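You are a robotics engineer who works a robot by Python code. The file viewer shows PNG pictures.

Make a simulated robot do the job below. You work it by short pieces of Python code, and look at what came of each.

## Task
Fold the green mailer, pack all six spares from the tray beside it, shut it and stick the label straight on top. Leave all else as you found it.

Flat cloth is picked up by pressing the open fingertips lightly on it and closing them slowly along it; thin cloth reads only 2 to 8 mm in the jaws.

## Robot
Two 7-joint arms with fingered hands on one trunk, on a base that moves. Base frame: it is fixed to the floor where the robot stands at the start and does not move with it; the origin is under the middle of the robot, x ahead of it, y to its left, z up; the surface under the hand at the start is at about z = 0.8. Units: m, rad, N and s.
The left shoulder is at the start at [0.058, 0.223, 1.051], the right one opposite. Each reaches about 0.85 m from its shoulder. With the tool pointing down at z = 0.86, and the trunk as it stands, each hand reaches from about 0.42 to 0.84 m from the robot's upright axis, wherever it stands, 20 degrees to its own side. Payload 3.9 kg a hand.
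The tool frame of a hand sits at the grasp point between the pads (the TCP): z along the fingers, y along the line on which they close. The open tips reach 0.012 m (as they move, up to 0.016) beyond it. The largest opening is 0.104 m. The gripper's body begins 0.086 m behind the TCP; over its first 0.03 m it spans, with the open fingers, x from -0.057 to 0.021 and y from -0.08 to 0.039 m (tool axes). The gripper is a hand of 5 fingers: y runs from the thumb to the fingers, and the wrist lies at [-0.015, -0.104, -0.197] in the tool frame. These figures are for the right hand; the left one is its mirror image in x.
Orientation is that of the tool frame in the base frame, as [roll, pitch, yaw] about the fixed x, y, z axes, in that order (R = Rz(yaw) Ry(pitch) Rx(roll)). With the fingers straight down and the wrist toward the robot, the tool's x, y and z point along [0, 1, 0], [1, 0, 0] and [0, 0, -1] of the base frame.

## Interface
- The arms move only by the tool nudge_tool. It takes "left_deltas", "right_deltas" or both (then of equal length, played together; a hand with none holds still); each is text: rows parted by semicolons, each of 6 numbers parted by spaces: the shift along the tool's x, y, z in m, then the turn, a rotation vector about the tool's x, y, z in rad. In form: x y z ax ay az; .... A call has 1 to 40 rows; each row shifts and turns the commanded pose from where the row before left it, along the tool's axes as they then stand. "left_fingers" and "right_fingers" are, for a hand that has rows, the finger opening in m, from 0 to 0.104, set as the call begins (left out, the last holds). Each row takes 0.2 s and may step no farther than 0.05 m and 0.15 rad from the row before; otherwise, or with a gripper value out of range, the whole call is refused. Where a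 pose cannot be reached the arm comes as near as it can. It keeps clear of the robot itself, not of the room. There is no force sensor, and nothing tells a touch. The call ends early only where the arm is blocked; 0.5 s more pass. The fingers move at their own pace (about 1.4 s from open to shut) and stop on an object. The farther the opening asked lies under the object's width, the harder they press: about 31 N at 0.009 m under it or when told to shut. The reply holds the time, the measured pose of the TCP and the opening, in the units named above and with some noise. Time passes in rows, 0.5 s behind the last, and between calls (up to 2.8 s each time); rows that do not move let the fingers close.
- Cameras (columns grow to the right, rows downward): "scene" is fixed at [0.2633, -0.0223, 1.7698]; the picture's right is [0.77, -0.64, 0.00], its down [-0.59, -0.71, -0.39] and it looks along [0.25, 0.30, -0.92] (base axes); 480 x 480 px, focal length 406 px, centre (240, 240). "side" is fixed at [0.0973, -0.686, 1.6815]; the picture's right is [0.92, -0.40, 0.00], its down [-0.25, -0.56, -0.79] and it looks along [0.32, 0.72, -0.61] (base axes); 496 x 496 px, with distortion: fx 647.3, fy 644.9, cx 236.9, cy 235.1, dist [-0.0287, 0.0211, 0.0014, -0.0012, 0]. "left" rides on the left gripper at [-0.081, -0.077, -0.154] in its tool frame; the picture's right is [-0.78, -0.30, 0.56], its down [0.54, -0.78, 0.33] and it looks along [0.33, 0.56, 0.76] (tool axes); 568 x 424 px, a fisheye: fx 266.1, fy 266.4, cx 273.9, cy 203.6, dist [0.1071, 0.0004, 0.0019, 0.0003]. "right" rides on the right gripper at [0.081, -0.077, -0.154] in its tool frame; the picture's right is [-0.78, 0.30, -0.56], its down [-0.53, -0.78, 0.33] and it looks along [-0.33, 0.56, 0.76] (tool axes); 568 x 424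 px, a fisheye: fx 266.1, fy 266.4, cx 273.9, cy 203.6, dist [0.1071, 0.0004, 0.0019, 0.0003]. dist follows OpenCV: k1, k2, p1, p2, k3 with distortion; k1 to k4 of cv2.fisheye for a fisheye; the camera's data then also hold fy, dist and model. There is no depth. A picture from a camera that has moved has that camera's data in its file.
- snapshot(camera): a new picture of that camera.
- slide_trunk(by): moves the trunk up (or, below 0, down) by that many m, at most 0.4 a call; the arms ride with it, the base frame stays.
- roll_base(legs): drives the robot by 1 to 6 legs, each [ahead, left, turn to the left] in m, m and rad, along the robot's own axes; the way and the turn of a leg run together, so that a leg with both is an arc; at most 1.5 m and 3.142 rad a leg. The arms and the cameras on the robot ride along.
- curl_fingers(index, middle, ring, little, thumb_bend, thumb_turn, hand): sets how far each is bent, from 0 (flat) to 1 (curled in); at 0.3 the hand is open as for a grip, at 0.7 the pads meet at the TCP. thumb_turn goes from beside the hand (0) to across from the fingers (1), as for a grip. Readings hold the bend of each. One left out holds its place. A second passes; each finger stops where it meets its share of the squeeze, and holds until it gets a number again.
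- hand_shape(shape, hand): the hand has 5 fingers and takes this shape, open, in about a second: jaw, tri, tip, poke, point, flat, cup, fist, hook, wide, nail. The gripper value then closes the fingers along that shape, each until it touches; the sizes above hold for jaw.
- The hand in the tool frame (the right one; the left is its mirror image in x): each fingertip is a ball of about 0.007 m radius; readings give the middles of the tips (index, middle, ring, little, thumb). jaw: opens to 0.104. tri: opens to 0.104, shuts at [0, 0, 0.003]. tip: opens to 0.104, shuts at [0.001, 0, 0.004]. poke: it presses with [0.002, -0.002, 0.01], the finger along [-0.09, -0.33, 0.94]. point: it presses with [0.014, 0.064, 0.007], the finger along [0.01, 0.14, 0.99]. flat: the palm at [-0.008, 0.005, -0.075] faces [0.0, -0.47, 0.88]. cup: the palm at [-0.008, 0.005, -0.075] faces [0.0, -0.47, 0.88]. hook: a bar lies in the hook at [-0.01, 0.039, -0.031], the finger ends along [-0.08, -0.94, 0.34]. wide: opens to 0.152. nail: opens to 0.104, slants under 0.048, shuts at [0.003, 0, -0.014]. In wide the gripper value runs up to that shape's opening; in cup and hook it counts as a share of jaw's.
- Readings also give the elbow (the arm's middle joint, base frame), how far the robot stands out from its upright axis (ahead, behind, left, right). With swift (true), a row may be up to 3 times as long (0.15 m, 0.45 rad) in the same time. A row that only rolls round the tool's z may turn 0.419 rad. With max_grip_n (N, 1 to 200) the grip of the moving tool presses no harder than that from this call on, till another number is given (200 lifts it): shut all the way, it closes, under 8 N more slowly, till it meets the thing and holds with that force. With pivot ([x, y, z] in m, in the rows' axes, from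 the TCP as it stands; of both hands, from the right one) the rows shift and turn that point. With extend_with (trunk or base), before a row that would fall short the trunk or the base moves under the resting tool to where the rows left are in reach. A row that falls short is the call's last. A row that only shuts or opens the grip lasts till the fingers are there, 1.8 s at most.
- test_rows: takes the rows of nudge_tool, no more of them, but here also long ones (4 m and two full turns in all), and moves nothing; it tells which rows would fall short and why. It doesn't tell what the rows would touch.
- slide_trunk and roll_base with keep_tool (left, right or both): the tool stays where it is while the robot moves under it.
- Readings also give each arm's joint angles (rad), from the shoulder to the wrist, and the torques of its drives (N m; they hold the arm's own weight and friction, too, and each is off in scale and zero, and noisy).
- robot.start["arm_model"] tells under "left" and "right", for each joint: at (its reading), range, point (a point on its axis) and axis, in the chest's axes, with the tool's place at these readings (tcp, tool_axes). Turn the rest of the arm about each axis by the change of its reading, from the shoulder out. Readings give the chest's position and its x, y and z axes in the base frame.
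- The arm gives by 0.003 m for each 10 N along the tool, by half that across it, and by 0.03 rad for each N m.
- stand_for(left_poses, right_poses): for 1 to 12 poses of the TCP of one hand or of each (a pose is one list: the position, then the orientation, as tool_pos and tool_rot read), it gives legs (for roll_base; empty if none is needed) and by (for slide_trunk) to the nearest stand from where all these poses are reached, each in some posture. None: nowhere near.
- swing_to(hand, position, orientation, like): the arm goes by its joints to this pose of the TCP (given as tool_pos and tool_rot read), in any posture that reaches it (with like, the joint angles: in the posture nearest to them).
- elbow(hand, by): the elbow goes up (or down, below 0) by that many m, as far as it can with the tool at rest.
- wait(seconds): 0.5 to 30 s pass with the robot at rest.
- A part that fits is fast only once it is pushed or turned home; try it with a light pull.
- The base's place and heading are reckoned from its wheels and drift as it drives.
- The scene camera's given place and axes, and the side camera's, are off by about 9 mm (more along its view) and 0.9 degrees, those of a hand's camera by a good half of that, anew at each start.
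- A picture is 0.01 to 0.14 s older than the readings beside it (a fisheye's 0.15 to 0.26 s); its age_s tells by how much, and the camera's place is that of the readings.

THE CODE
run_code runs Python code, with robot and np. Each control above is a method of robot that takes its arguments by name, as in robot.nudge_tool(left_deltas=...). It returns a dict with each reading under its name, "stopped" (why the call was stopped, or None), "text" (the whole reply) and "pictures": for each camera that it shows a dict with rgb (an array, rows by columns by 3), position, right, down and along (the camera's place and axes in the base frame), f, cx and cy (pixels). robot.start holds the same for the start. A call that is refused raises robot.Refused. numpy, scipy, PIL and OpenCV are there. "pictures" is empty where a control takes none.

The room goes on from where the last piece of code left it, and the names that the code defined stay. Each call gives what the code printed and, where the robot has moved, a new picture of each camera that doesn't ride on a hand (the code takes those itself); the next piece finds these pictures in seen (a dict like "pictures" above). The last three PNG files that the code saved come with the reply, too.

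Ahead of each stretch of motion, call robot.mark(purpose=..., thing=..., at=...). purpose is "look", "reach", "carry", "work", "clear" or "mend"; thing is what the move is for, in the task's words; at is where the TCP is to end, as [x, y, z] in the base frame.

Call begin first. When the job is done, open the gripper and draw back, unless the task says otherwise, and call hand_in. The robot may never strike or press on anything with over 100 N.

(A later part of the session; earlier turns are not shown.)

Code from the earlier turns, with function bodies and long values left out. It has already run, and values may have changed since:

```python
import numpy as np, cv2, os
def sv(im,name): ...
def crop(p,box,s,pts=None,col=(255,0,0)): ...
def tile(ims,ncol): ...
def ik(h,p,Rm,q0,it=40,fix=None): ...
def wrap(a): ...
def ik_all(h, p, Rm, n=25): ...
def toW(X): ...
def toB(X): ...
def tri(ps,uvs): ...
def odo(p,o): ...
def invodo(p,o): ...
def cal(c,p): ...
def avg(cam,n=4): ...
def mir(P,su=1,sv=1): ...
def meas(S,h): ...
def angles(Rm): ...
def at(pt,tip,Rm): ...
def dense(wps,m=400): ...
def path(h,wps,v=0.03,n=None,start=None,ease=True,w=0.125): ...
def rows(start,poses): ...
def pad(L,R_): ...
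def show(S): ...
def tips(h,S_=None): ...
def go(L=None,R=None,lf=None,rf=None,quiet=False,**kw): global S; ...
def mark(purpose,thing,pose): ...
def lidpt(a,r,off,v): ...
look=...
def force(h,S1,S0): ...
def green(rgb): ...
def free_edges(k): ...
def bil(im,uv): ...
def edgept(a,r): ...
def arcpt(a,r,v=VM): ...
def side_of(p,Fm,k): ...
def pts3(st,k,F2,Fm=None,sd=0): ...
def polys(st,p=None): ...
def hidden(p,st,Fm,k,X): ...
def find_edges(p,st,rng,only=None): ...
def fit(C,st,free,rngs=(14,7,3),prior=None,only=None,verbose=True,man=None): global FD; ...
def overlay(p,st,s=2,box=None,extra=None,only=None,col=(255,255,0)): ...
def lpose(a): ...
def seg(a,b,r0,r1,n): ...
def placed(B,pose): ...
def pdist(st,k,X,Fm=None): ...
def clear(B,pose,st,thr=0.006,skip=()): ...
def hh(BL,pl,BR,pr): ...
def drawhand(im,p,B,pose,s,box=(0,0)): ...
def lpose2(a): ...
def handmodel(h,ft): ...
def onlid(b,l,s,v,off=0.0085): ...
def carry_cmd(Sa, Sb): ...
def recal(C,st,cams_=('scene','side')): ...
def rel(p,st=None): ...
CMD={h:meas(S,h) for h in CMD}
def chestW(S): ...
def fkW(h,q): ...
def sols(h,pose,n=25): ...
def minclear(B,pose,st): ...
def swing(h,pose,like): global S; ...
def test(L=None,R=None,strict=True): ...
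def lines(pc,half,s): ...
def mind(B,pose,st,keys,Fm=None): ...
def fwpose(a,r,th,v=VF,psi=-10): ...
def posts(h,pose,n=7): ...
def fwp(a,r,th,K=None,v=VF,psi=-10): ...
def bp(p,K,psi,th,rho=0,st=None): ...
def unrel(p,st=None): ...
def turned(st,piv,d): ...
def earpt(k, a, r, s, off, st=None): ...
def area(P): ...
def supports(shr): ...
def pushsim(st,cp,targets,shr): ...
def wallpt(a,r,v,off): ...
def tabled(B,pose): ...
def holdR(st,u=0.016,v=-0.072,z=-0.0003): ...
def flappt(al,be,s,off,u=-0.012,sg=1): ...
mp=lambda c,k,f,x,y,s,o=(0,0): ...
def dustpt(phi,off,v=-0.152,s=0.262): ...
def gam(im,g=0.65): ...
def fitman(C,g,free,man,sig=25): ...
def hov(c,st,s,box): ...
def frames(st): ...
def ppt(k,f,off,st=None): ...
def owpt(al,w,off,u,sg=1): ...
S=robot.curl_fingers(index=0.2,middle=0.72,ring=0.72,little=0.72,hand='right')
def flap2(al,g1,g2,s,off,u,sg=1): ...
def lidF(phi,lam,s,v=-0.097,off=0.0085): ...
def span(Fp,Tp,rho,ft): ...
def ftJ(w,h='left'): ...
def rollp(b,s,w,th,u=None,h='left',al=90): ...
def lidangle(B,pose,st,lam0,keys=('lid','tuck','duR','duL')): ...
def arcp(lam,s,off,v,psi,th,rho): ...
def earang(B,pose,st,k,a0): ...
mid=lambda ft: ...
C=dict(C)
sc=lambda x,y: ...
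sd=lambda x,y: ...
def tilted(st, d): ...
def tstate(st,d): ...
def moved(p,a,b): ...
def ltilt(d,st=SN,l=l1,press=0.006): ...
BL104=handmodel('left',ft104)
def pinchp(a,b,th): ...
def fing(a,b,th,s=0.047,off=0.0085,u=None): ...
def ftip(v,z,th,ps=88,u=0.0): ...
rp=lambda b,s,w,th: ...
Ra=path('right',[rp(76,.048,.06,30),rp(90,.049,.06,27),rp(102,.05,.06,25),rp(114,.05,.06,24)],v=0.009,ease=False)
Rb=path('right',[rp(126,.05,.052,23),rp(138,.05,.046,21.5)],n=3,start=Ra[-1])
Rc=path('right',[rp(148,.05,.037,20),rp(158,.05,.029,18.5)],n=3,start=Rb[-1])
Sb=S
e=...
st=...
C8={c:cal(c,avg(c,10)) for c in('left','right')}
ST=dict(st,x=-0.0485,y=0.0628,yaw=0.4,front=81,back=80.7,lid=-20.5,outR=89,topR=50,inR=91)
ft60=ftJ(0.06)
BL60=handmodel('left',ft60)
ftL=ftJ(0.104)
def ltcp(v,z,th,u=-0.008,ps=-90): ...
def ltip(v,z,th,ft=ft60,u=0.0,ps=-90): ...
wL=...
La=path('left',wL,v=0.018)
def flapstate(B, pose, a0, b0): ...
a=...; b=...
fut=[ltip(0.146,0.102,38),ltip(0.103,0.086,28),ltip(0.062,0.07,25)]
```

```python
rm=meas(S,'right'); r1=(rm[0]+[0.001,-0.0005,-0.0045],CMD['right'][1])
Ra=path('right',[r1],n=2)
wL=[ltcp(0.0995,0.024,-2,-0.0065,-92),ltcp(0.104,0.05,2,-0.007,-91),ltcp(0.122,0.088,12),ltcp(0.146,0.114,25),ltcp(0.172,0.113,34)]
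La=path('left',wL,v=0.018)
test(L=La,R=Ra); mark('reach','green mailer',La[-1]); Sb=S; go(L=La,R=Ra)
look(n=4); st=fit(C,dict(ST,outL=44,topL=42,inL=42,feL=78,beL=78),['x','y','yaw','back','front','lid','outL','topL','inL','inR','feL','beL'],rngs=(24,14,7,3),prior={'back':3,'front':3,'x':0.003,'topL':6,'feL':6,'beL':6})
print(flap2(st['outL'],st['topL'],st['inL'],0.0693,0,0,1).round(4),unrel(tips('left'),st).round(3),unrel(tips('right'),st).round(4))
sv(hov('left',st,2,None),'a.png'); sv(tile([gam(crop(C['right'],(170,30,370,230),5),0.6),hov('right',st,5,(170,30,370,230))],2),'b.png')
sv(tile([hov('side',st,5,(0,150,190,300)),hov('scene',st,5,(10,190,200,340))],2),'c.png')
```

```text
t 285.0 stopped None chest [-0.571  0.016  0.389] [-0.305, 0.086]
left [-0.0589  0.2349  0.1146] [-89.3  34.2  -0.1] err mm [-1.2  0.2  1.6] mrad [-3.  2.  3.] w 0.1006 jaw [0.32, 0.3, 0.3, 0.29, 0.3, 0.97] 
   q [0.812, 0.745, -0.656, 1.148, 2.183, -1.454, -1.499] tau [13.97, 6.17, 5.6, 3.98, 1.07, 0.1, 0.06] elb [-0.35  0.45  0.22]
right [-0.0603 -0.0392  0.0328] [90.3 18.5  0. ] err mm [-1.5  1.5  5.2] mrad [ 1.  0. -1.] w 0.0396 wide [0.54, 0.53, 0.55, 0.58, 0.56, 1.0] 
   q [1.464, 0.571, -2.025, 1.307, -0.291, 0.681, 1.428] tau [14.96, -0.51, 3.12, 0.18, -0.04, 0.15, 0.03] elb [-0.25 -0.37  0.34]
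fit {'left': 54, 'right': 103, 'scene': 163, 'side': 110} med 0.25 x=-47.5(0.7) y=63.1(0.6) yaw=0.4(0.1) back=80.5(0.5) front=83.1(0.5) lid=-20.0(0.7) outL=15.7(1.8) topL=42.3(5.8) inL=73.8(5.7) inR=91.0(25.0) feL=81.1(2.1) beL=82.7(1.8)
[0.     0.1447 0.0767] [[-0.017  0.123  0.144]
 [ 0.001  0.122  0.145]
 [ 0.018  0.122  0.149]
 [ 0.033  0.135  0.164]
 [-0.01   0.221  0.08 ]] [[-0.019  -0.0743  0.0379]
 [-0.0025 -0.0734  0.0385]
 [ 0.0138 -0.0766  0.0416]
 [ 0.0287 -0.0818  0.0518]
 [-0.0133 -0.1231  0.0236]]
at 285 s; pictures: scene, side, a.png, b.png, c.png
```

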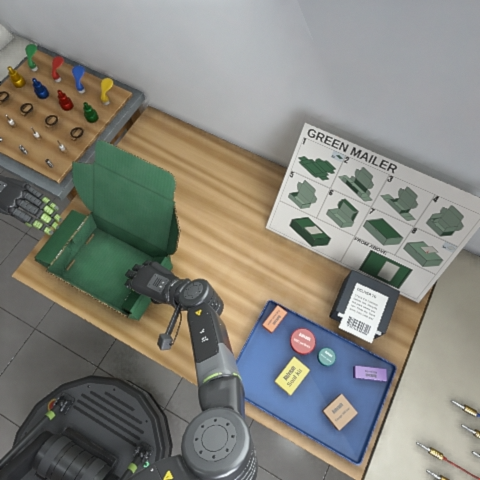

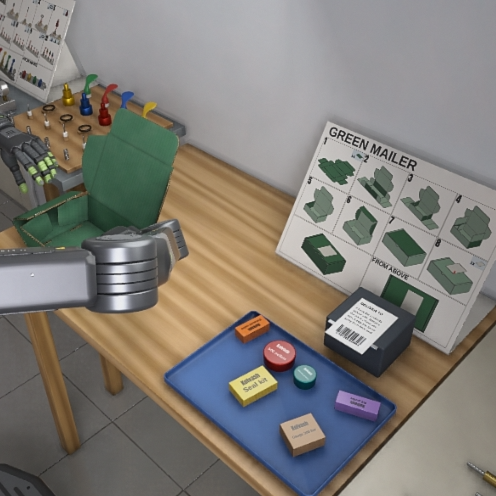

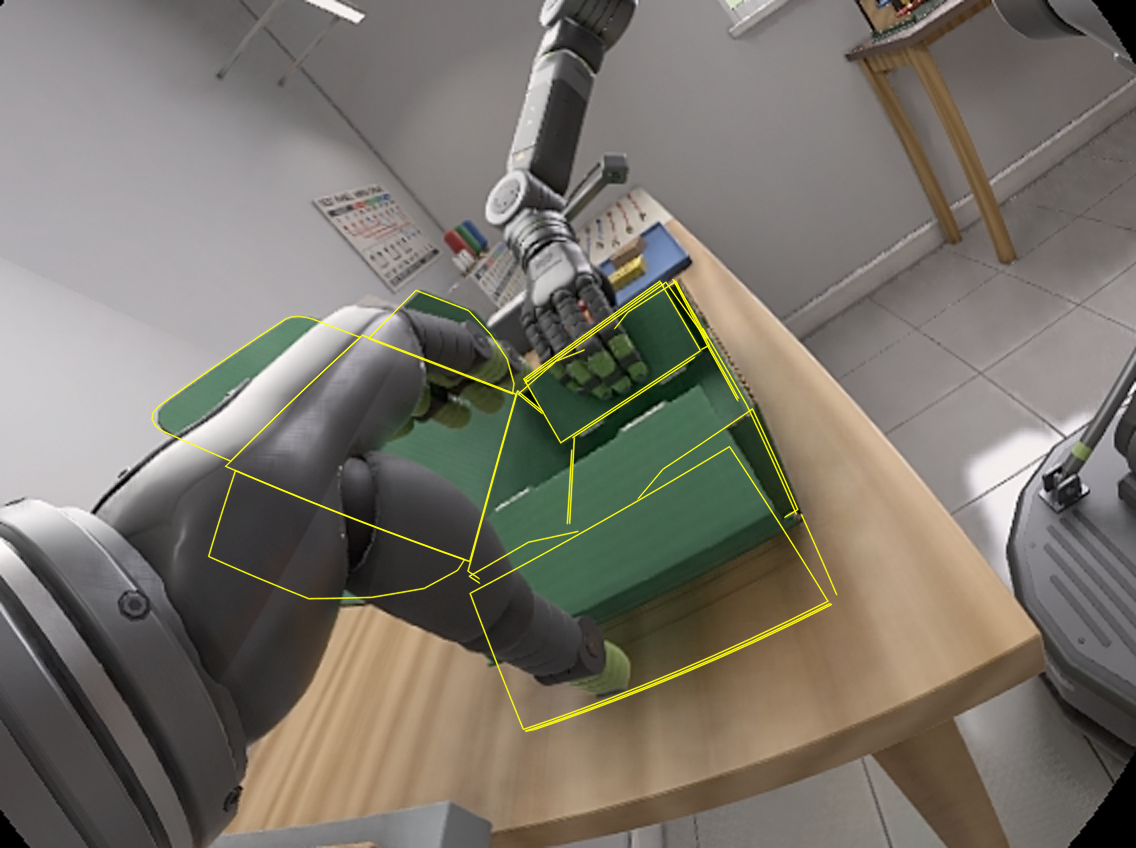

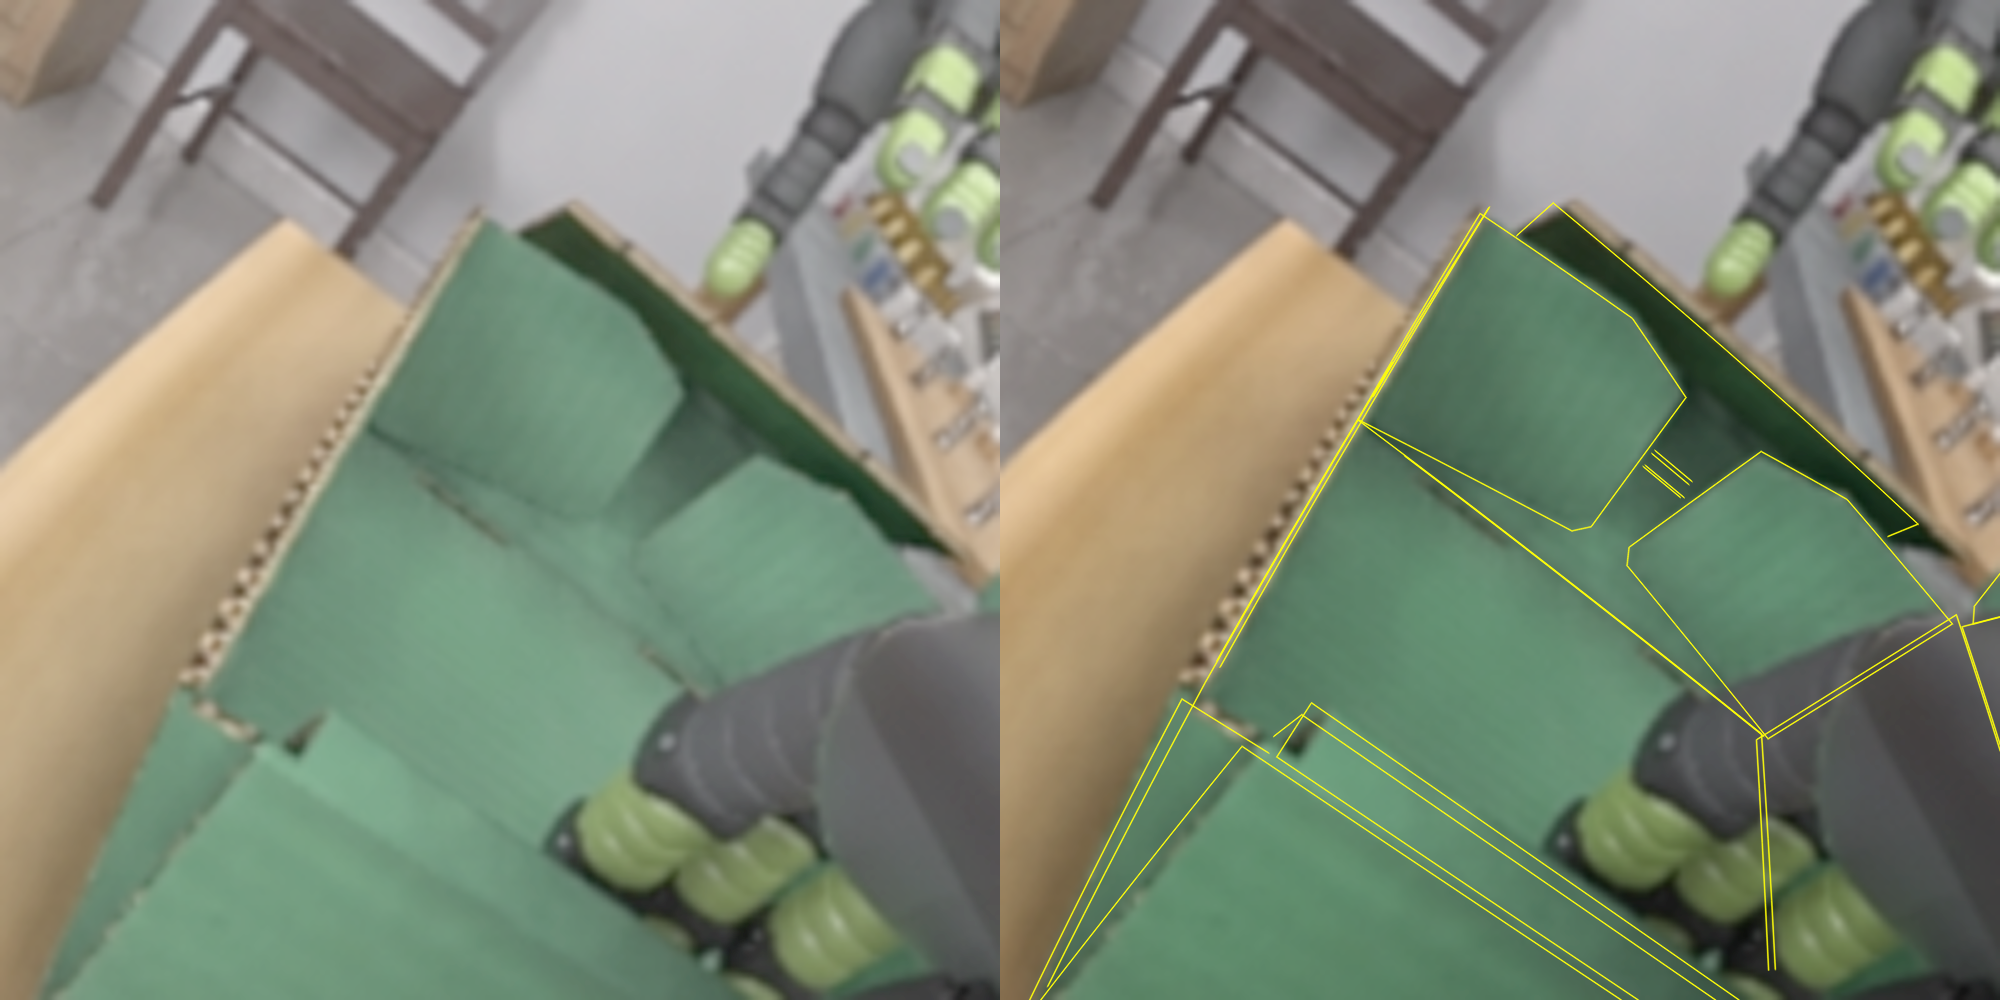

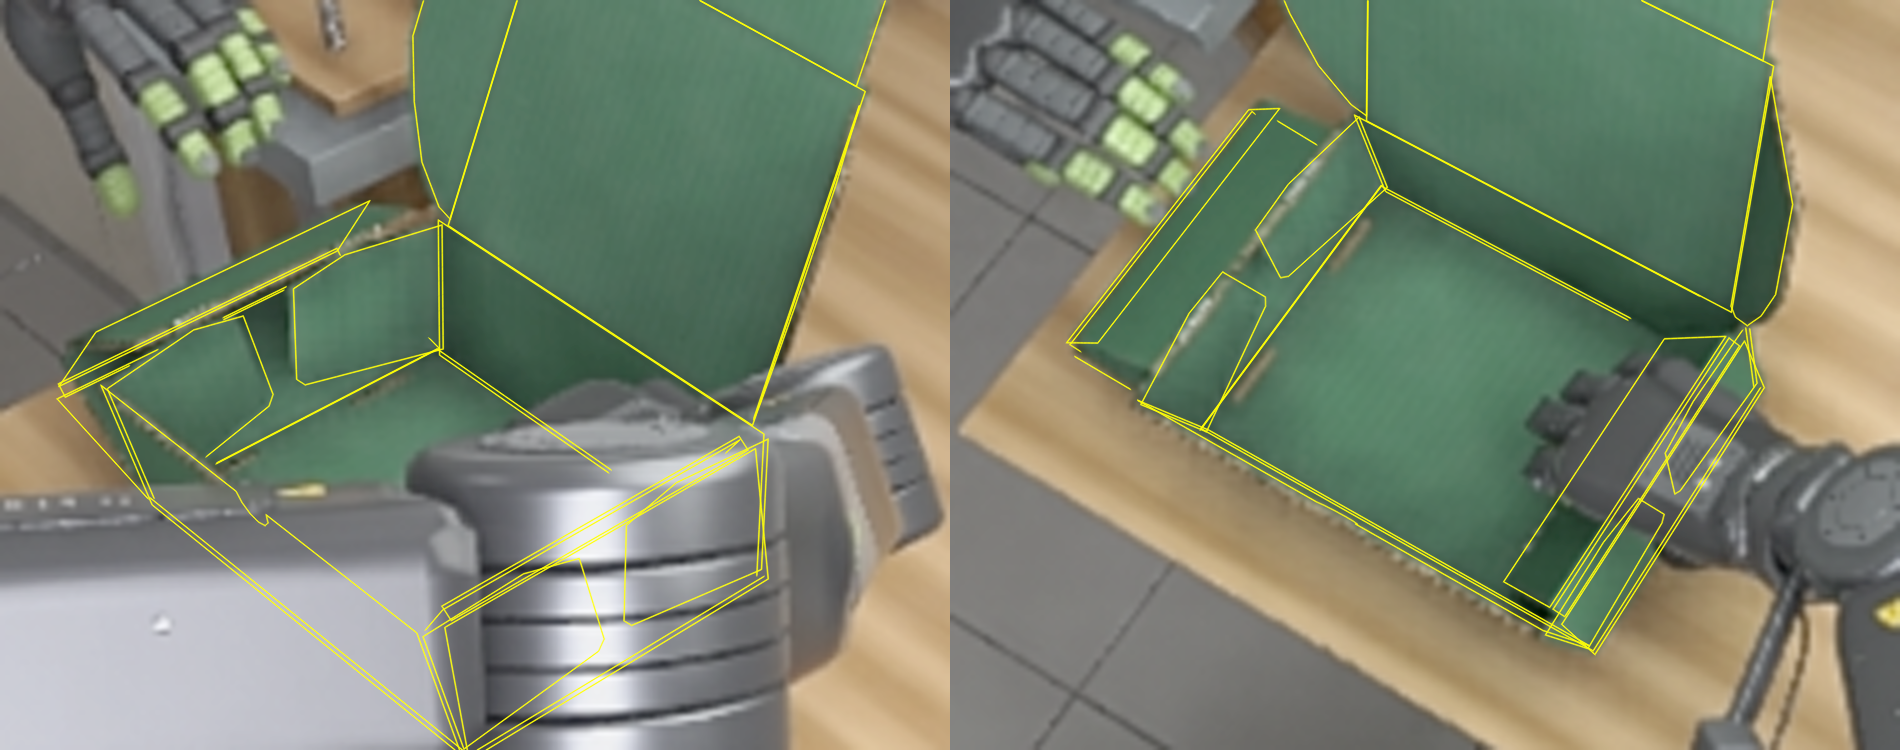

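```python
man=[mp('left','inL',(-0.0705,0.266),698,388,2),mp('left','outL',(-0.0775,0.19),773,516,2),mp('right','inL',(-0.0705,0.266),570,203,5,(170,30)),mp('scene','outL',(-0.0775,0.19),125,355,5,(10,190)),mp('scene','outL',(0.0775,0.19),312,100,5,(10,190))]
g=fitman(C,dict(st,outL=45,topL=50,inL=50),['outL','topL','inL'],man,sig=12)
st=fit(C,dict(g,inR=95),['x','y','yaw','back','front','lid','outL','topL','inL','inR','feL','beL','outR'],rngs=(10,6,3),prior={'back':3,'front':3,'x':0.003,'topL':4,'feL':6,'beL':6,'outR':2})
print(flap2(st['outL'],st['topL'],st['inL'],0.0693,0,0,1).round(4),flap2(st['outL'],st['topL'],st['inL'],0.05,0.0085,0,1).round(4))
sv(tile([gam(crop(C['left'],(220,120,420,330),5),0.6),hov('left',st,5,(220,120,420,330))],2),'a.png'); sv(hov('right',st,5,(170,30,370,230)),'b.png')
sv(tile([hov('side',st,5,(0,150,190,300)),hov('scene',st,5,(10,190,200,340))],2),'c.png')
```

```text
[1.4 8.9 0.8 0.6 1.7] {'outL': 45.658, 'topL': 52.255, 'inL': 57.737}
fit {'left': 54, 'right': 106, 'scene': 162, 'side': 107} med 0.24 x=-47.1(0.6) y=63.2(0.6) yaw=0.4(0.1) back=80.9(0.5) front=82.7(0.4) lid=-20.4(0.6) outL=39.5(1.7) topL=52.0(3.9) inL=61.4(4.1) inR=95.0(25.0) feL=81.7(2.1) beL=82.5(2.3) outR=89.4(1.0)
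[0.     0.1118 0.0838] [0.     0.1329 0.0825]
at 285 s; pictures: a.png, b.png, c.png
```

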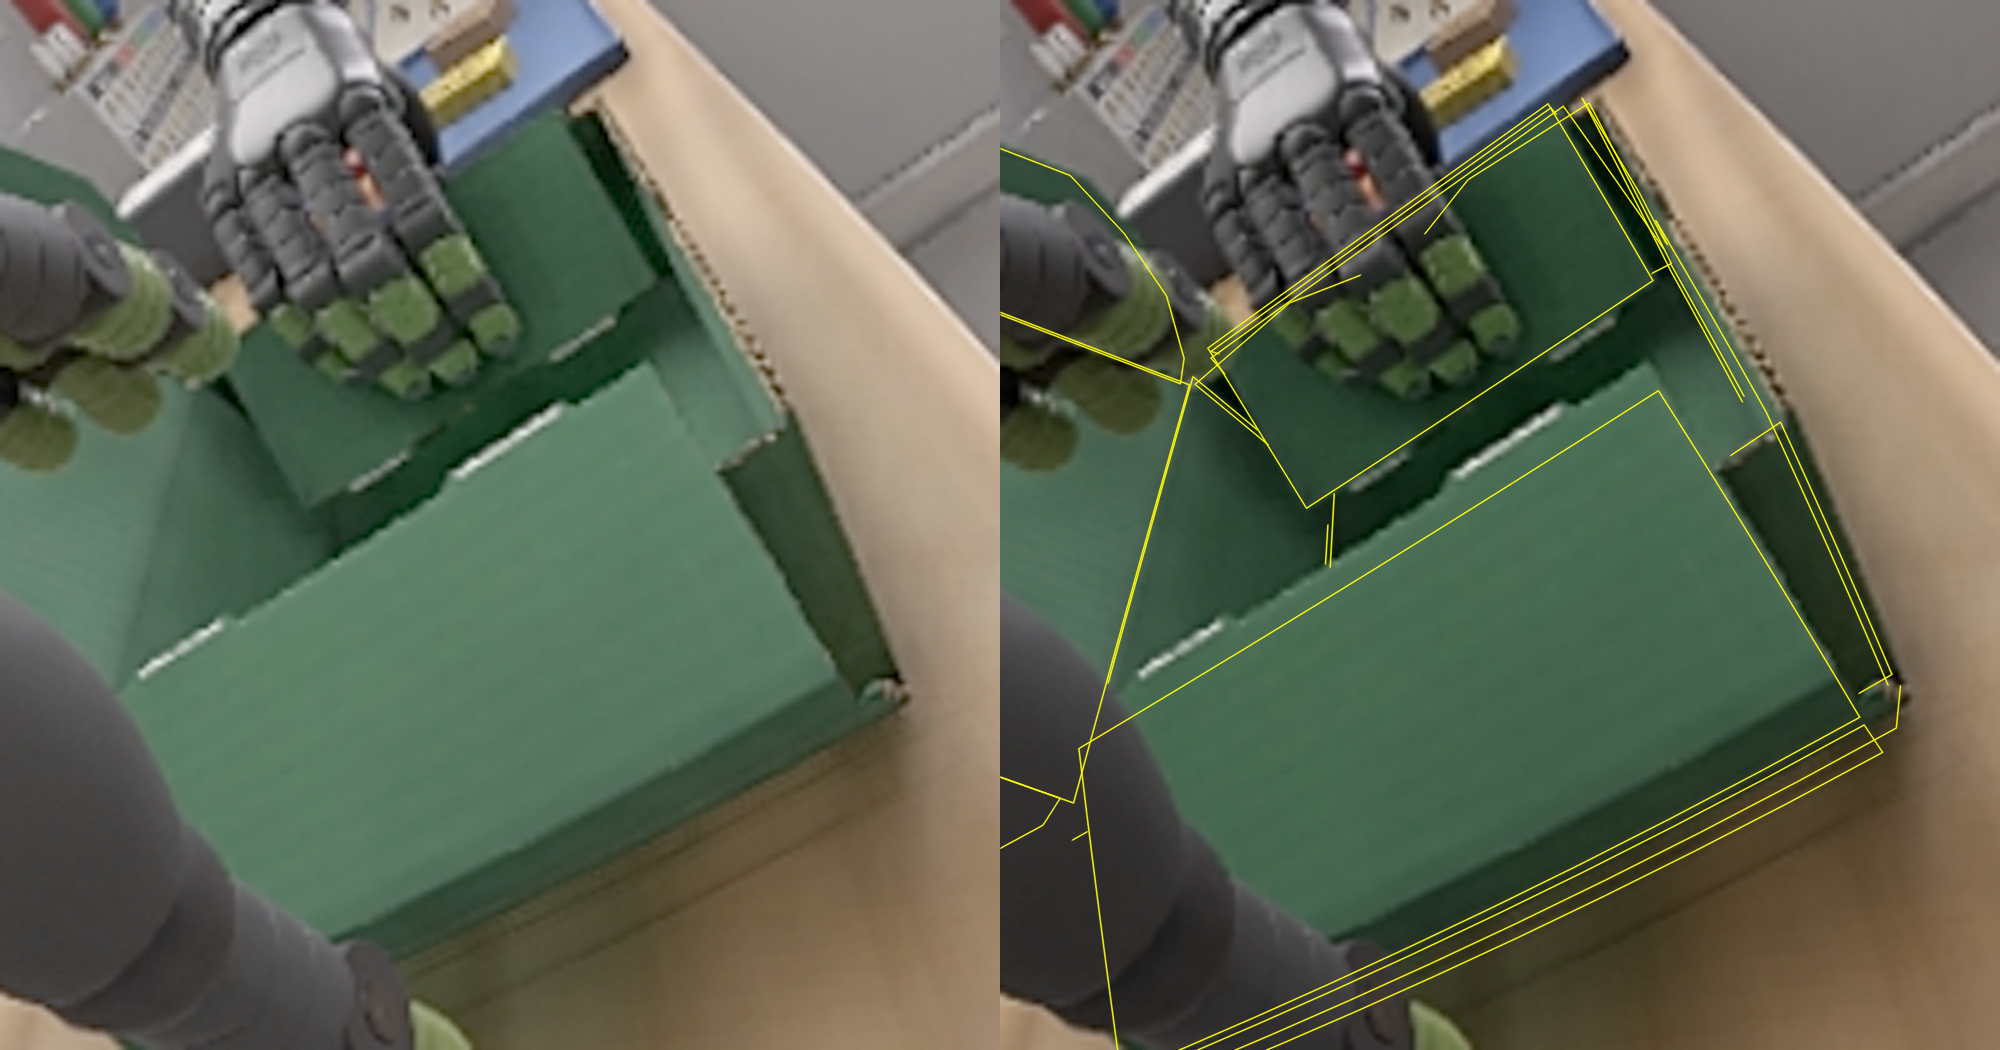

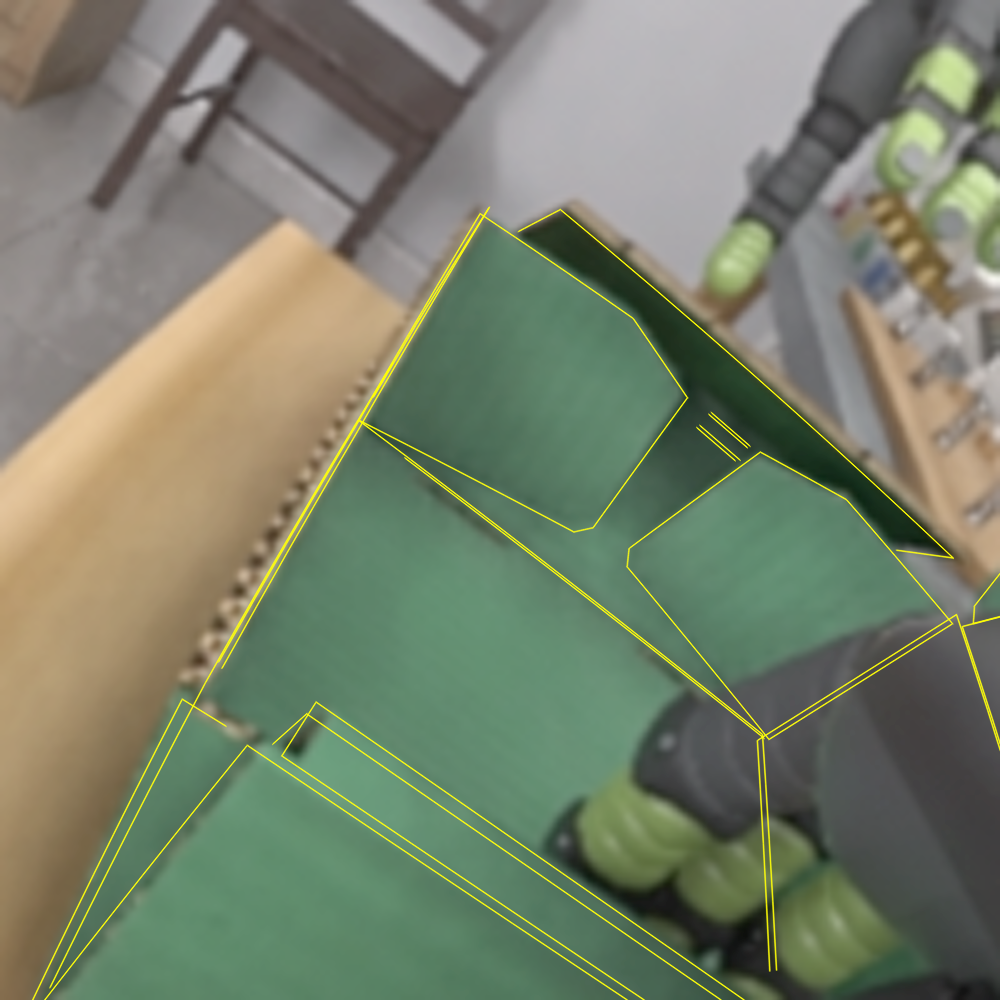

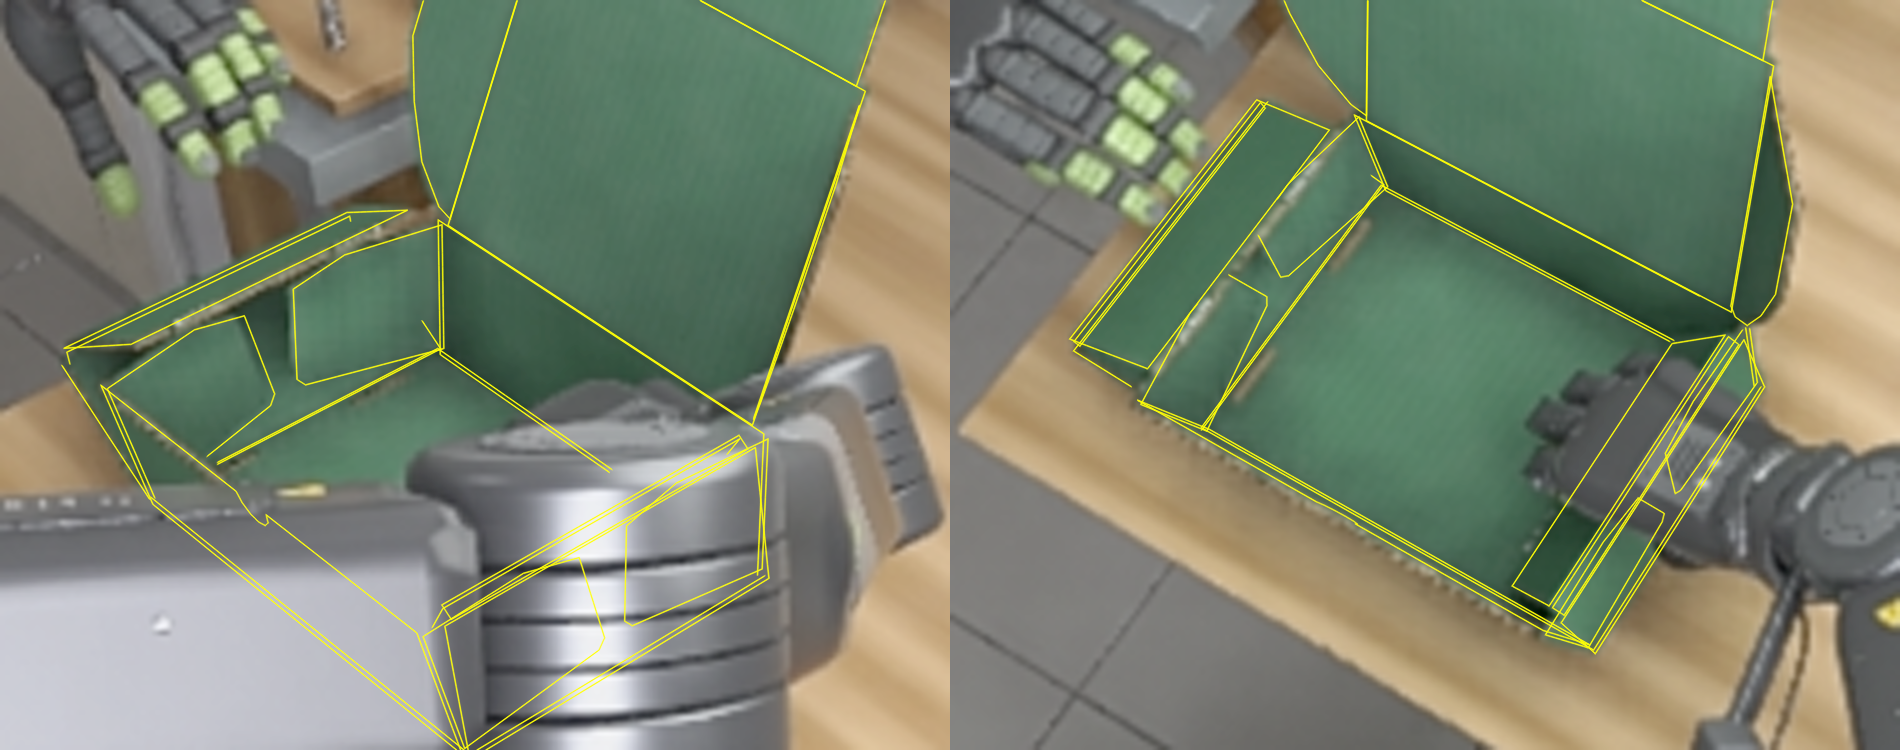

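```python
ST=dict(st,x=-0.0478,y=0.063,yaw=0.4,outL=46,topL=52,inL=58,front=81.8,back=81.6)
ftr=np.array(S['right_fingertips']); print(ftr.round(4))
gap=(ftr[0,1]+ftr[1,1])/2-ftr[4,1]; wr=round(float(gap+0.004-0.015),4); ftn=ftJ(wr,'right')
rm=meas(S,'right'); dy=(ftr[0,1]+ftr[1,1])/2+0.002-ftn[1,1]; print(wr,dy)
r1=(rm[0]+rm[1]@[0,dy,0]+[0.0015,-0.0005,-0.0012],CMD['right'][1]); Ra=path('right',[r1],n=2)
La=path('left',[ltip(0.128,0.108,32),ltip(0.123,0.092,31),ltip(0.119,0.080,30)],v=0.012)
print([clear(BL60,p,ST,0.004) for p in La])
def swingL(dz): return path('left',[ltip(0.104,0.0755+dz,28),ltip(0.090,0.0725+dz,26),ltip(0.080,0.070+dz,25)],v=0.008,start=La[-1])
test(L=La+swingL(0),R=Ra); mark('work','green mailer',swingL(0)[-1]); Sb=S
go(L=La,R=Ra,lf=0.06,rf=wr)
e=(meas(S,'left')[0]-CMD['left'][0])[2]; print('z err',e,unrel(tips('left')).round(4),unrel(tips('right')).round(4),force('left',S,Sb))
look(n=3); st=fit(C,dict(ST,outL=48,topL=55,inL=60),['x','y','yaw','back','front','lid','feL','beL'],rngs=(8,5,3),prior={'back':3,'front':3,'x':0.003,'feL':6,'beL':6})
sv(tile([gam(crop(C['left'],(150,100,400,330),4),0.6),hov('left',st,4,(150,100,400,330))],2),'a.png'); sv(tile([gam(crop(C['right'],(170,30,370,230),5),0.6),hov('right',st,5,(170,30,370,230))],2),'b.png')
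```

```text
[[ 0.0056  0.0281  0.004 ]
 [-0.0109  0.0291  0.0038]
 [-0.0272  0.0271 -0.0002]
 [-0.0421  0.0254 -0.0115]
 [-0.0001 -0.0227  0.0021]]
0.0403 0.0034500000000000017
[[], [], [], [], ['index_tip/inL 4', 'middle_tip/inL 3'], ['index_tip/inL -4', 'middle_tip/inL -5', 'ring_tip/inL -1'], ['index_tip/inL -8', 'index/inL 3', 'middle_tip/inL -8', 'middle/inL 0', 'ring_tip/inL -4']]
t 287.9 stopped None chest [-0.572  0.016  0.389] [-0.305, 0.086]
left [-0.059   0.2173  0.071 ] [-89.8  30.9   0.5] err mm [0.8 1.3 6. ] mrad [-15.  -7.   0.] w 0.0605 jaw [0.47, 0.46, 0.47, 0.48, 0.47, 1.0] 
   q [0.784, 0.705, -0.712, 1.14, 2.122, -1.386, -1.548] tau [9.79, 7.0, 3.27, 1.93, -0.76, -0.1, -0.05] elb [-0.35  0.44  0.21]
right [-0.0592 -0.0354  0.0331] [90.3 18.4  0.2] err mm [-0.4  1.   0.4] mrad [-1.  3. -0.] w 0.0409 wide [0.53, 0.53, 0.55, 0.58, 0.55, 1.0] 
   q [1.47, 0.562, -2.028, 1.304, -0.291, 0.679, 1.44] tau [18.96, 1.91, 4.98, -1.0, 0.34, 0.17, 0.05] elb [-0.24 -0.37  0.34]
z err 0.0060358983848621955 [[-0.0167  0.1204  0.0865]
 [ 0.0008  0.1191  0.0879]
 [ 0.0175  0.1223  0.0908]
 [ 0.0309  0.1294  0.0995]
 [-0.0101  0.1846  0.0492]] [[-0.0186 -0.0692  0.0382]
 [-0.0012 -0.0695  0.0387]
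 [ 0.0149 -0.0718  0.0418]
 [ 0.0298 -0.0776  0.0529]
 [-0.0117 -0.1218  0.0239]] [-0.6  1.9 -8.3]
fit {'left': 70, 'right': 129, 'scene': 168, 'side': 92} med 0.28 x=-46.6(0.5) y=67.9(0.5) yaw=-0.2(0.1) back=80.7(0.4) front=83.3(0.3) lid=-19.8(0.5) feL=82.6(4.6) beL=80.6(4.0)
at 288 s; pictures: scene, side, a.png, b.png
```

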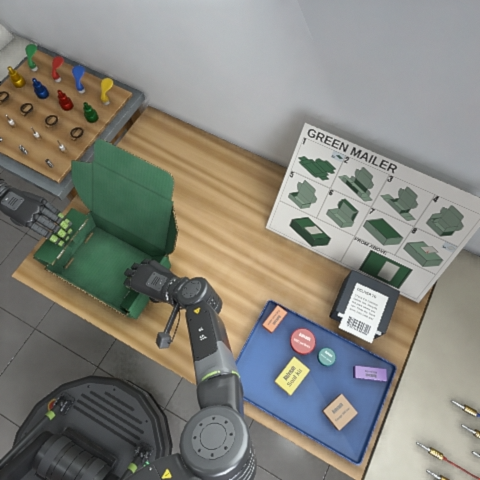

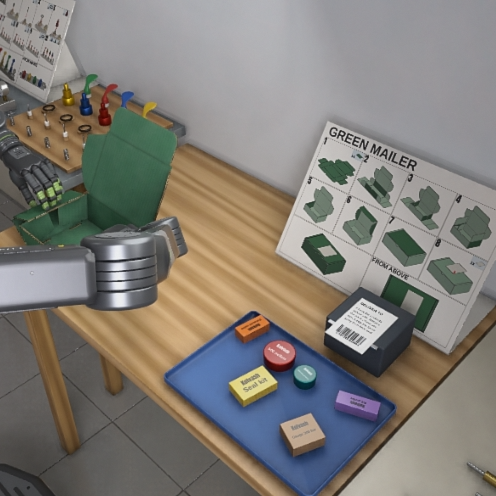

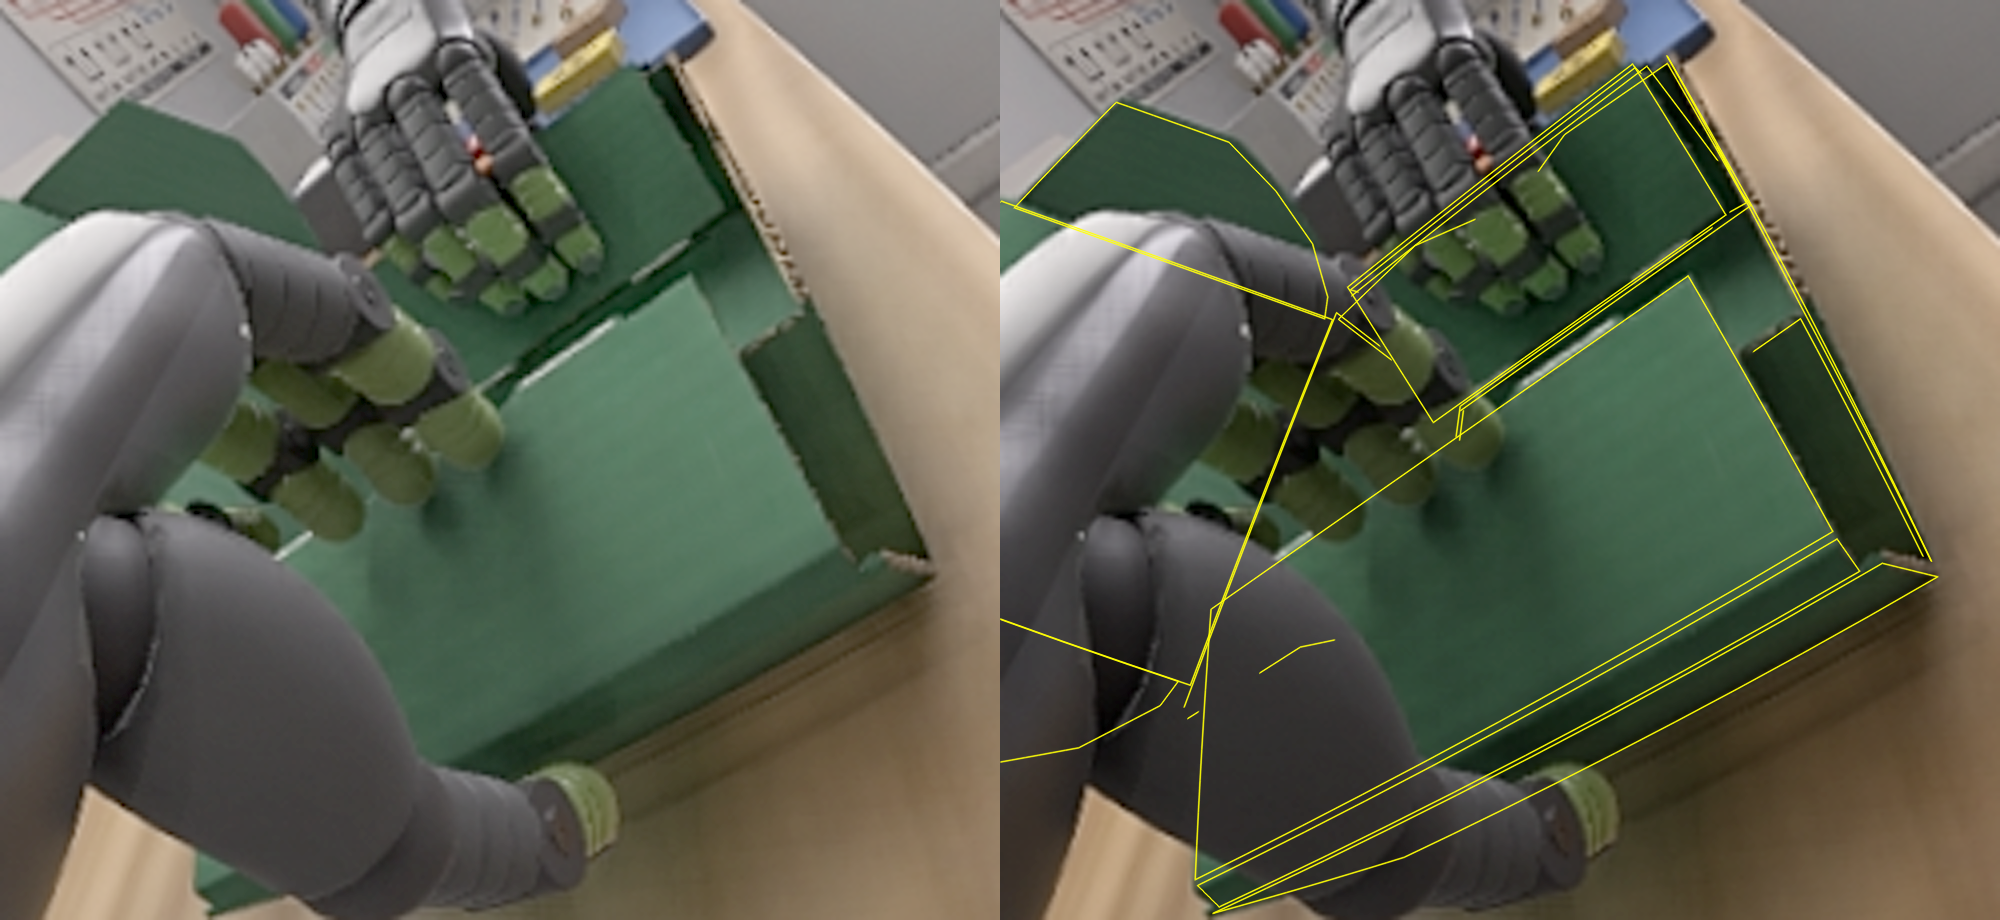

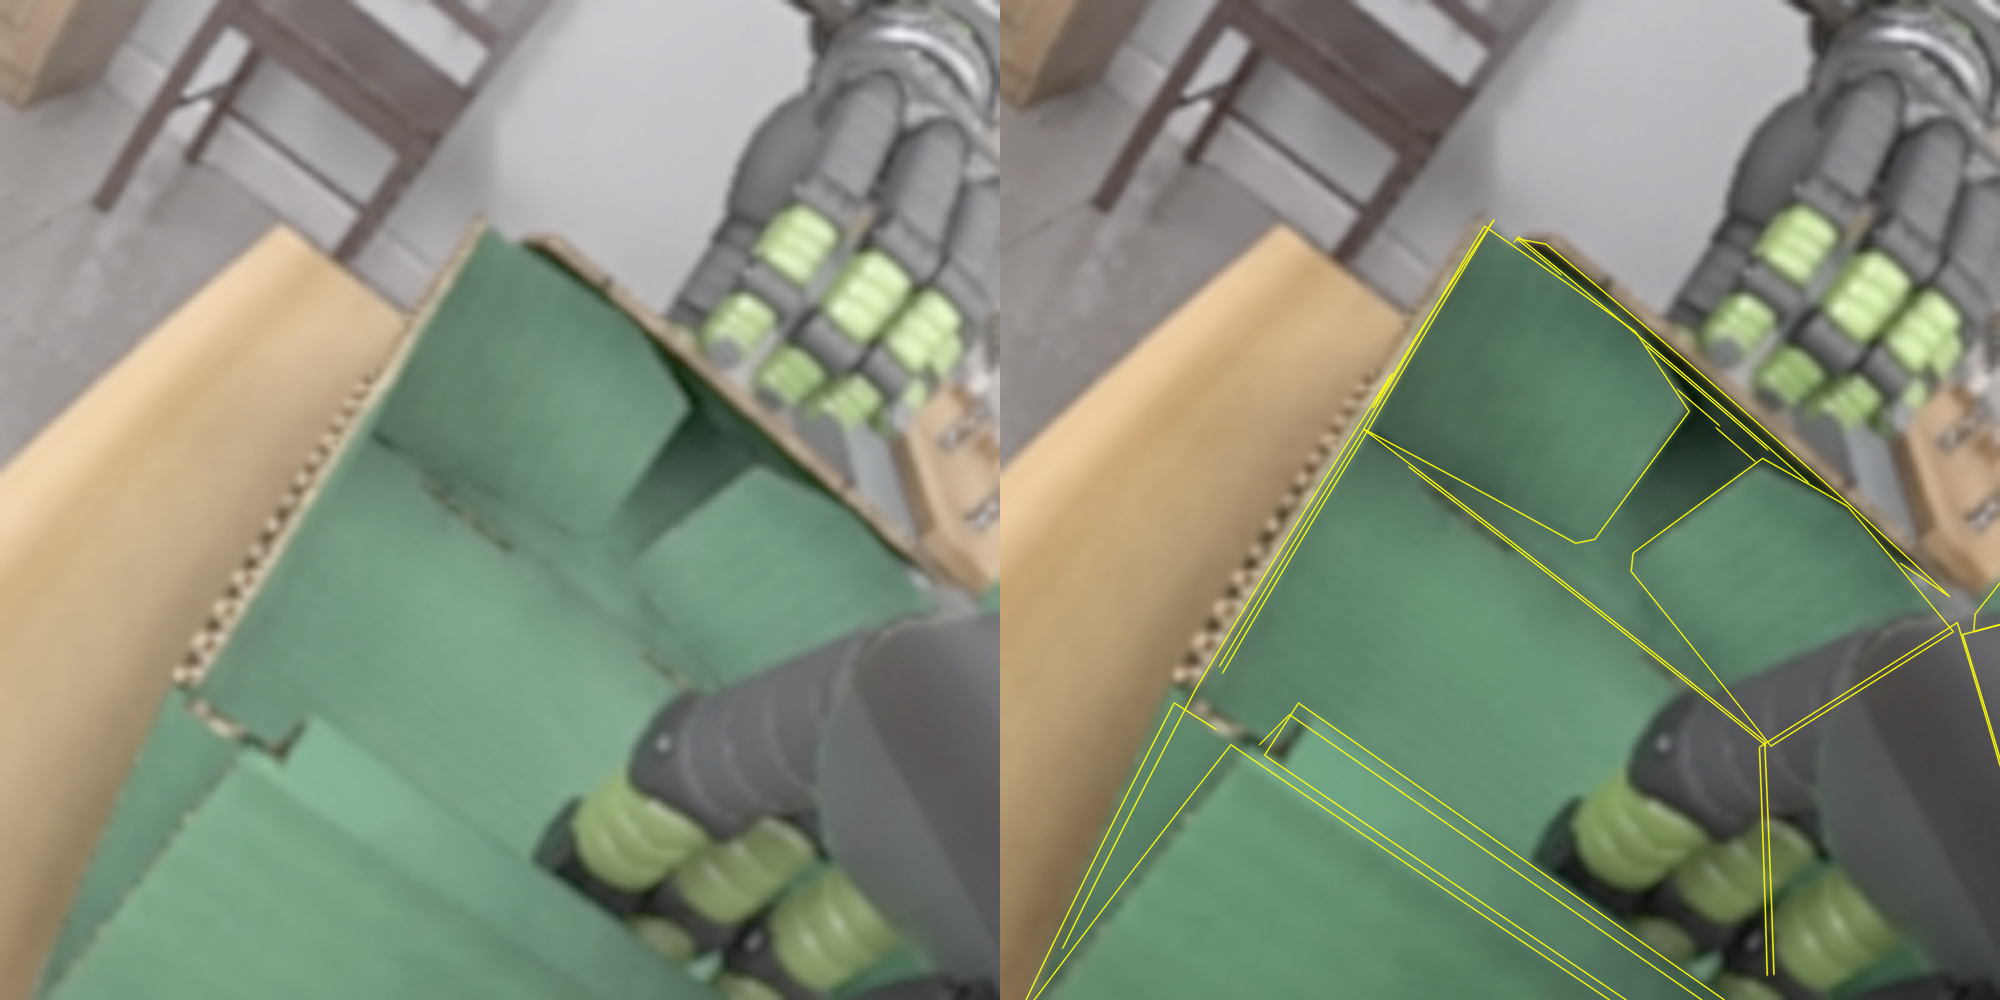

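```python
ST=dict(st,x=-0.0472,y=0.0679,yaw=-0.2,front=82,back=82)
print(unrel(CMD['left'][0]+CMD['left'][1]@ft60[1]).round(4))
La=path('left',[ltip(0.099,0.0765,28),ltip(0.085,0.074,26),ltip(0.076,0.072,25)],v=0.007)
test(L=La); mark('work','green mailer',La[-1]); S1=S; go(L=La); print(len(La),force('left',S,Sb),force('right',S,S1))
look(n=4); st=fit(C,dict(ST,outL=80,topL=52,inL=55,feL=125,beL=125,front=87,back=86,lid=-21),['x','y','yaw','back','front','lid','feL','beL','outL','inL'],rngs=(20,12,6,3),prior={'back':5,'front':5,'x':0.003})
print(unrel(tips('left'),st).round(4),unrel(tips('right'),st).round(4))
sv(tile([gam(crop(C['left'],(150,80,400,330),4),0.6),hov('left',st,4,(150,80,400,330))],2),'a.png'); sv(tile([gam(crop(C['right'],(170,30,370,230),5),0.6),hov('right',st,5,(170,30,370,230))],2),'b.png')
sv(tile([hov('side',st,5,(0,130,190,300)),hov('scene',st,5,(10,170,200,340))],2),'c.png')
```

```text
[-0.0018  0.1141  0.08  ]
t 290.2 stopped None chest [-0.572  0.016  0.389] [-0.305, 0.086]
left [-0.0598  0.1799  0.0642] [-90.2  25.8   0.1] err mm [-2.   0.7  4.2] mrad [-14.  -1.   1.] w 0.0583 jaw [0.47, 0.49, 0.47, 0.47, 0.47, 1.0] 
   q [0.81, 0.667, -0.766, 1.218, 2.012, -1.309, -1.438] tau [11.41, 5.28, 4.09, 2.38, -0.27, 0.48, -0.04] elb [-0.34  0.43  0.21]
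right [-0.0603 -0.036   0.0347] [90.2 18.4  0.2] err mm [-1.5  0.5  2. ] mrad [-1.  4. -1.] w 0.0384 wide [0.55, 0.55, 0.55, 0.55, 0.55, 1.0] 
   q [1.47, 0.564, -2.028, 1.304, -0.291, 0.681, 1.44] tau [18.33, 0.89, 4.66, -0.32, 0.35, 0.22, 0.03] elb [-0.24 -0.37  0.34]
8 [ 2.4 -1.  -7.3] [-0.4  1.9 -1.6]
fit {'left': 77, 'right': 97, 'scene': 127, 'side': 68} med 0.28 x=-49.1(0.4) y=67.8(0.5) yaw=-0.1(0.1) back=86.1(0.4) front=91.1(0.3) lid=-17.9(0.6) feL=119.6(2.0) beL=125.3(1.2) outL=77.8(1.9) inL=55.0(2.3)
[[-0.0174  0.0769  0.0767]
 [ 0.      0.079   0.0761]
 [ 0.0169  0.0784  0.081 ]
 [ 0.0303  0.0847  0.0901]
 [-0.0109  0.1442  0.0451]] [[-0.0169 -0.0779  0.0392]
 [-0.0004 -0.0766  0.0392]
 [ 0.0159 -0.077   0.0433]
 [ 0.0306 -0.08    0.0552]
 [-0.0109 -0.1289  0.0235]]
at 290 s; pictures: scene, side, a.png, b.png, c.png
```

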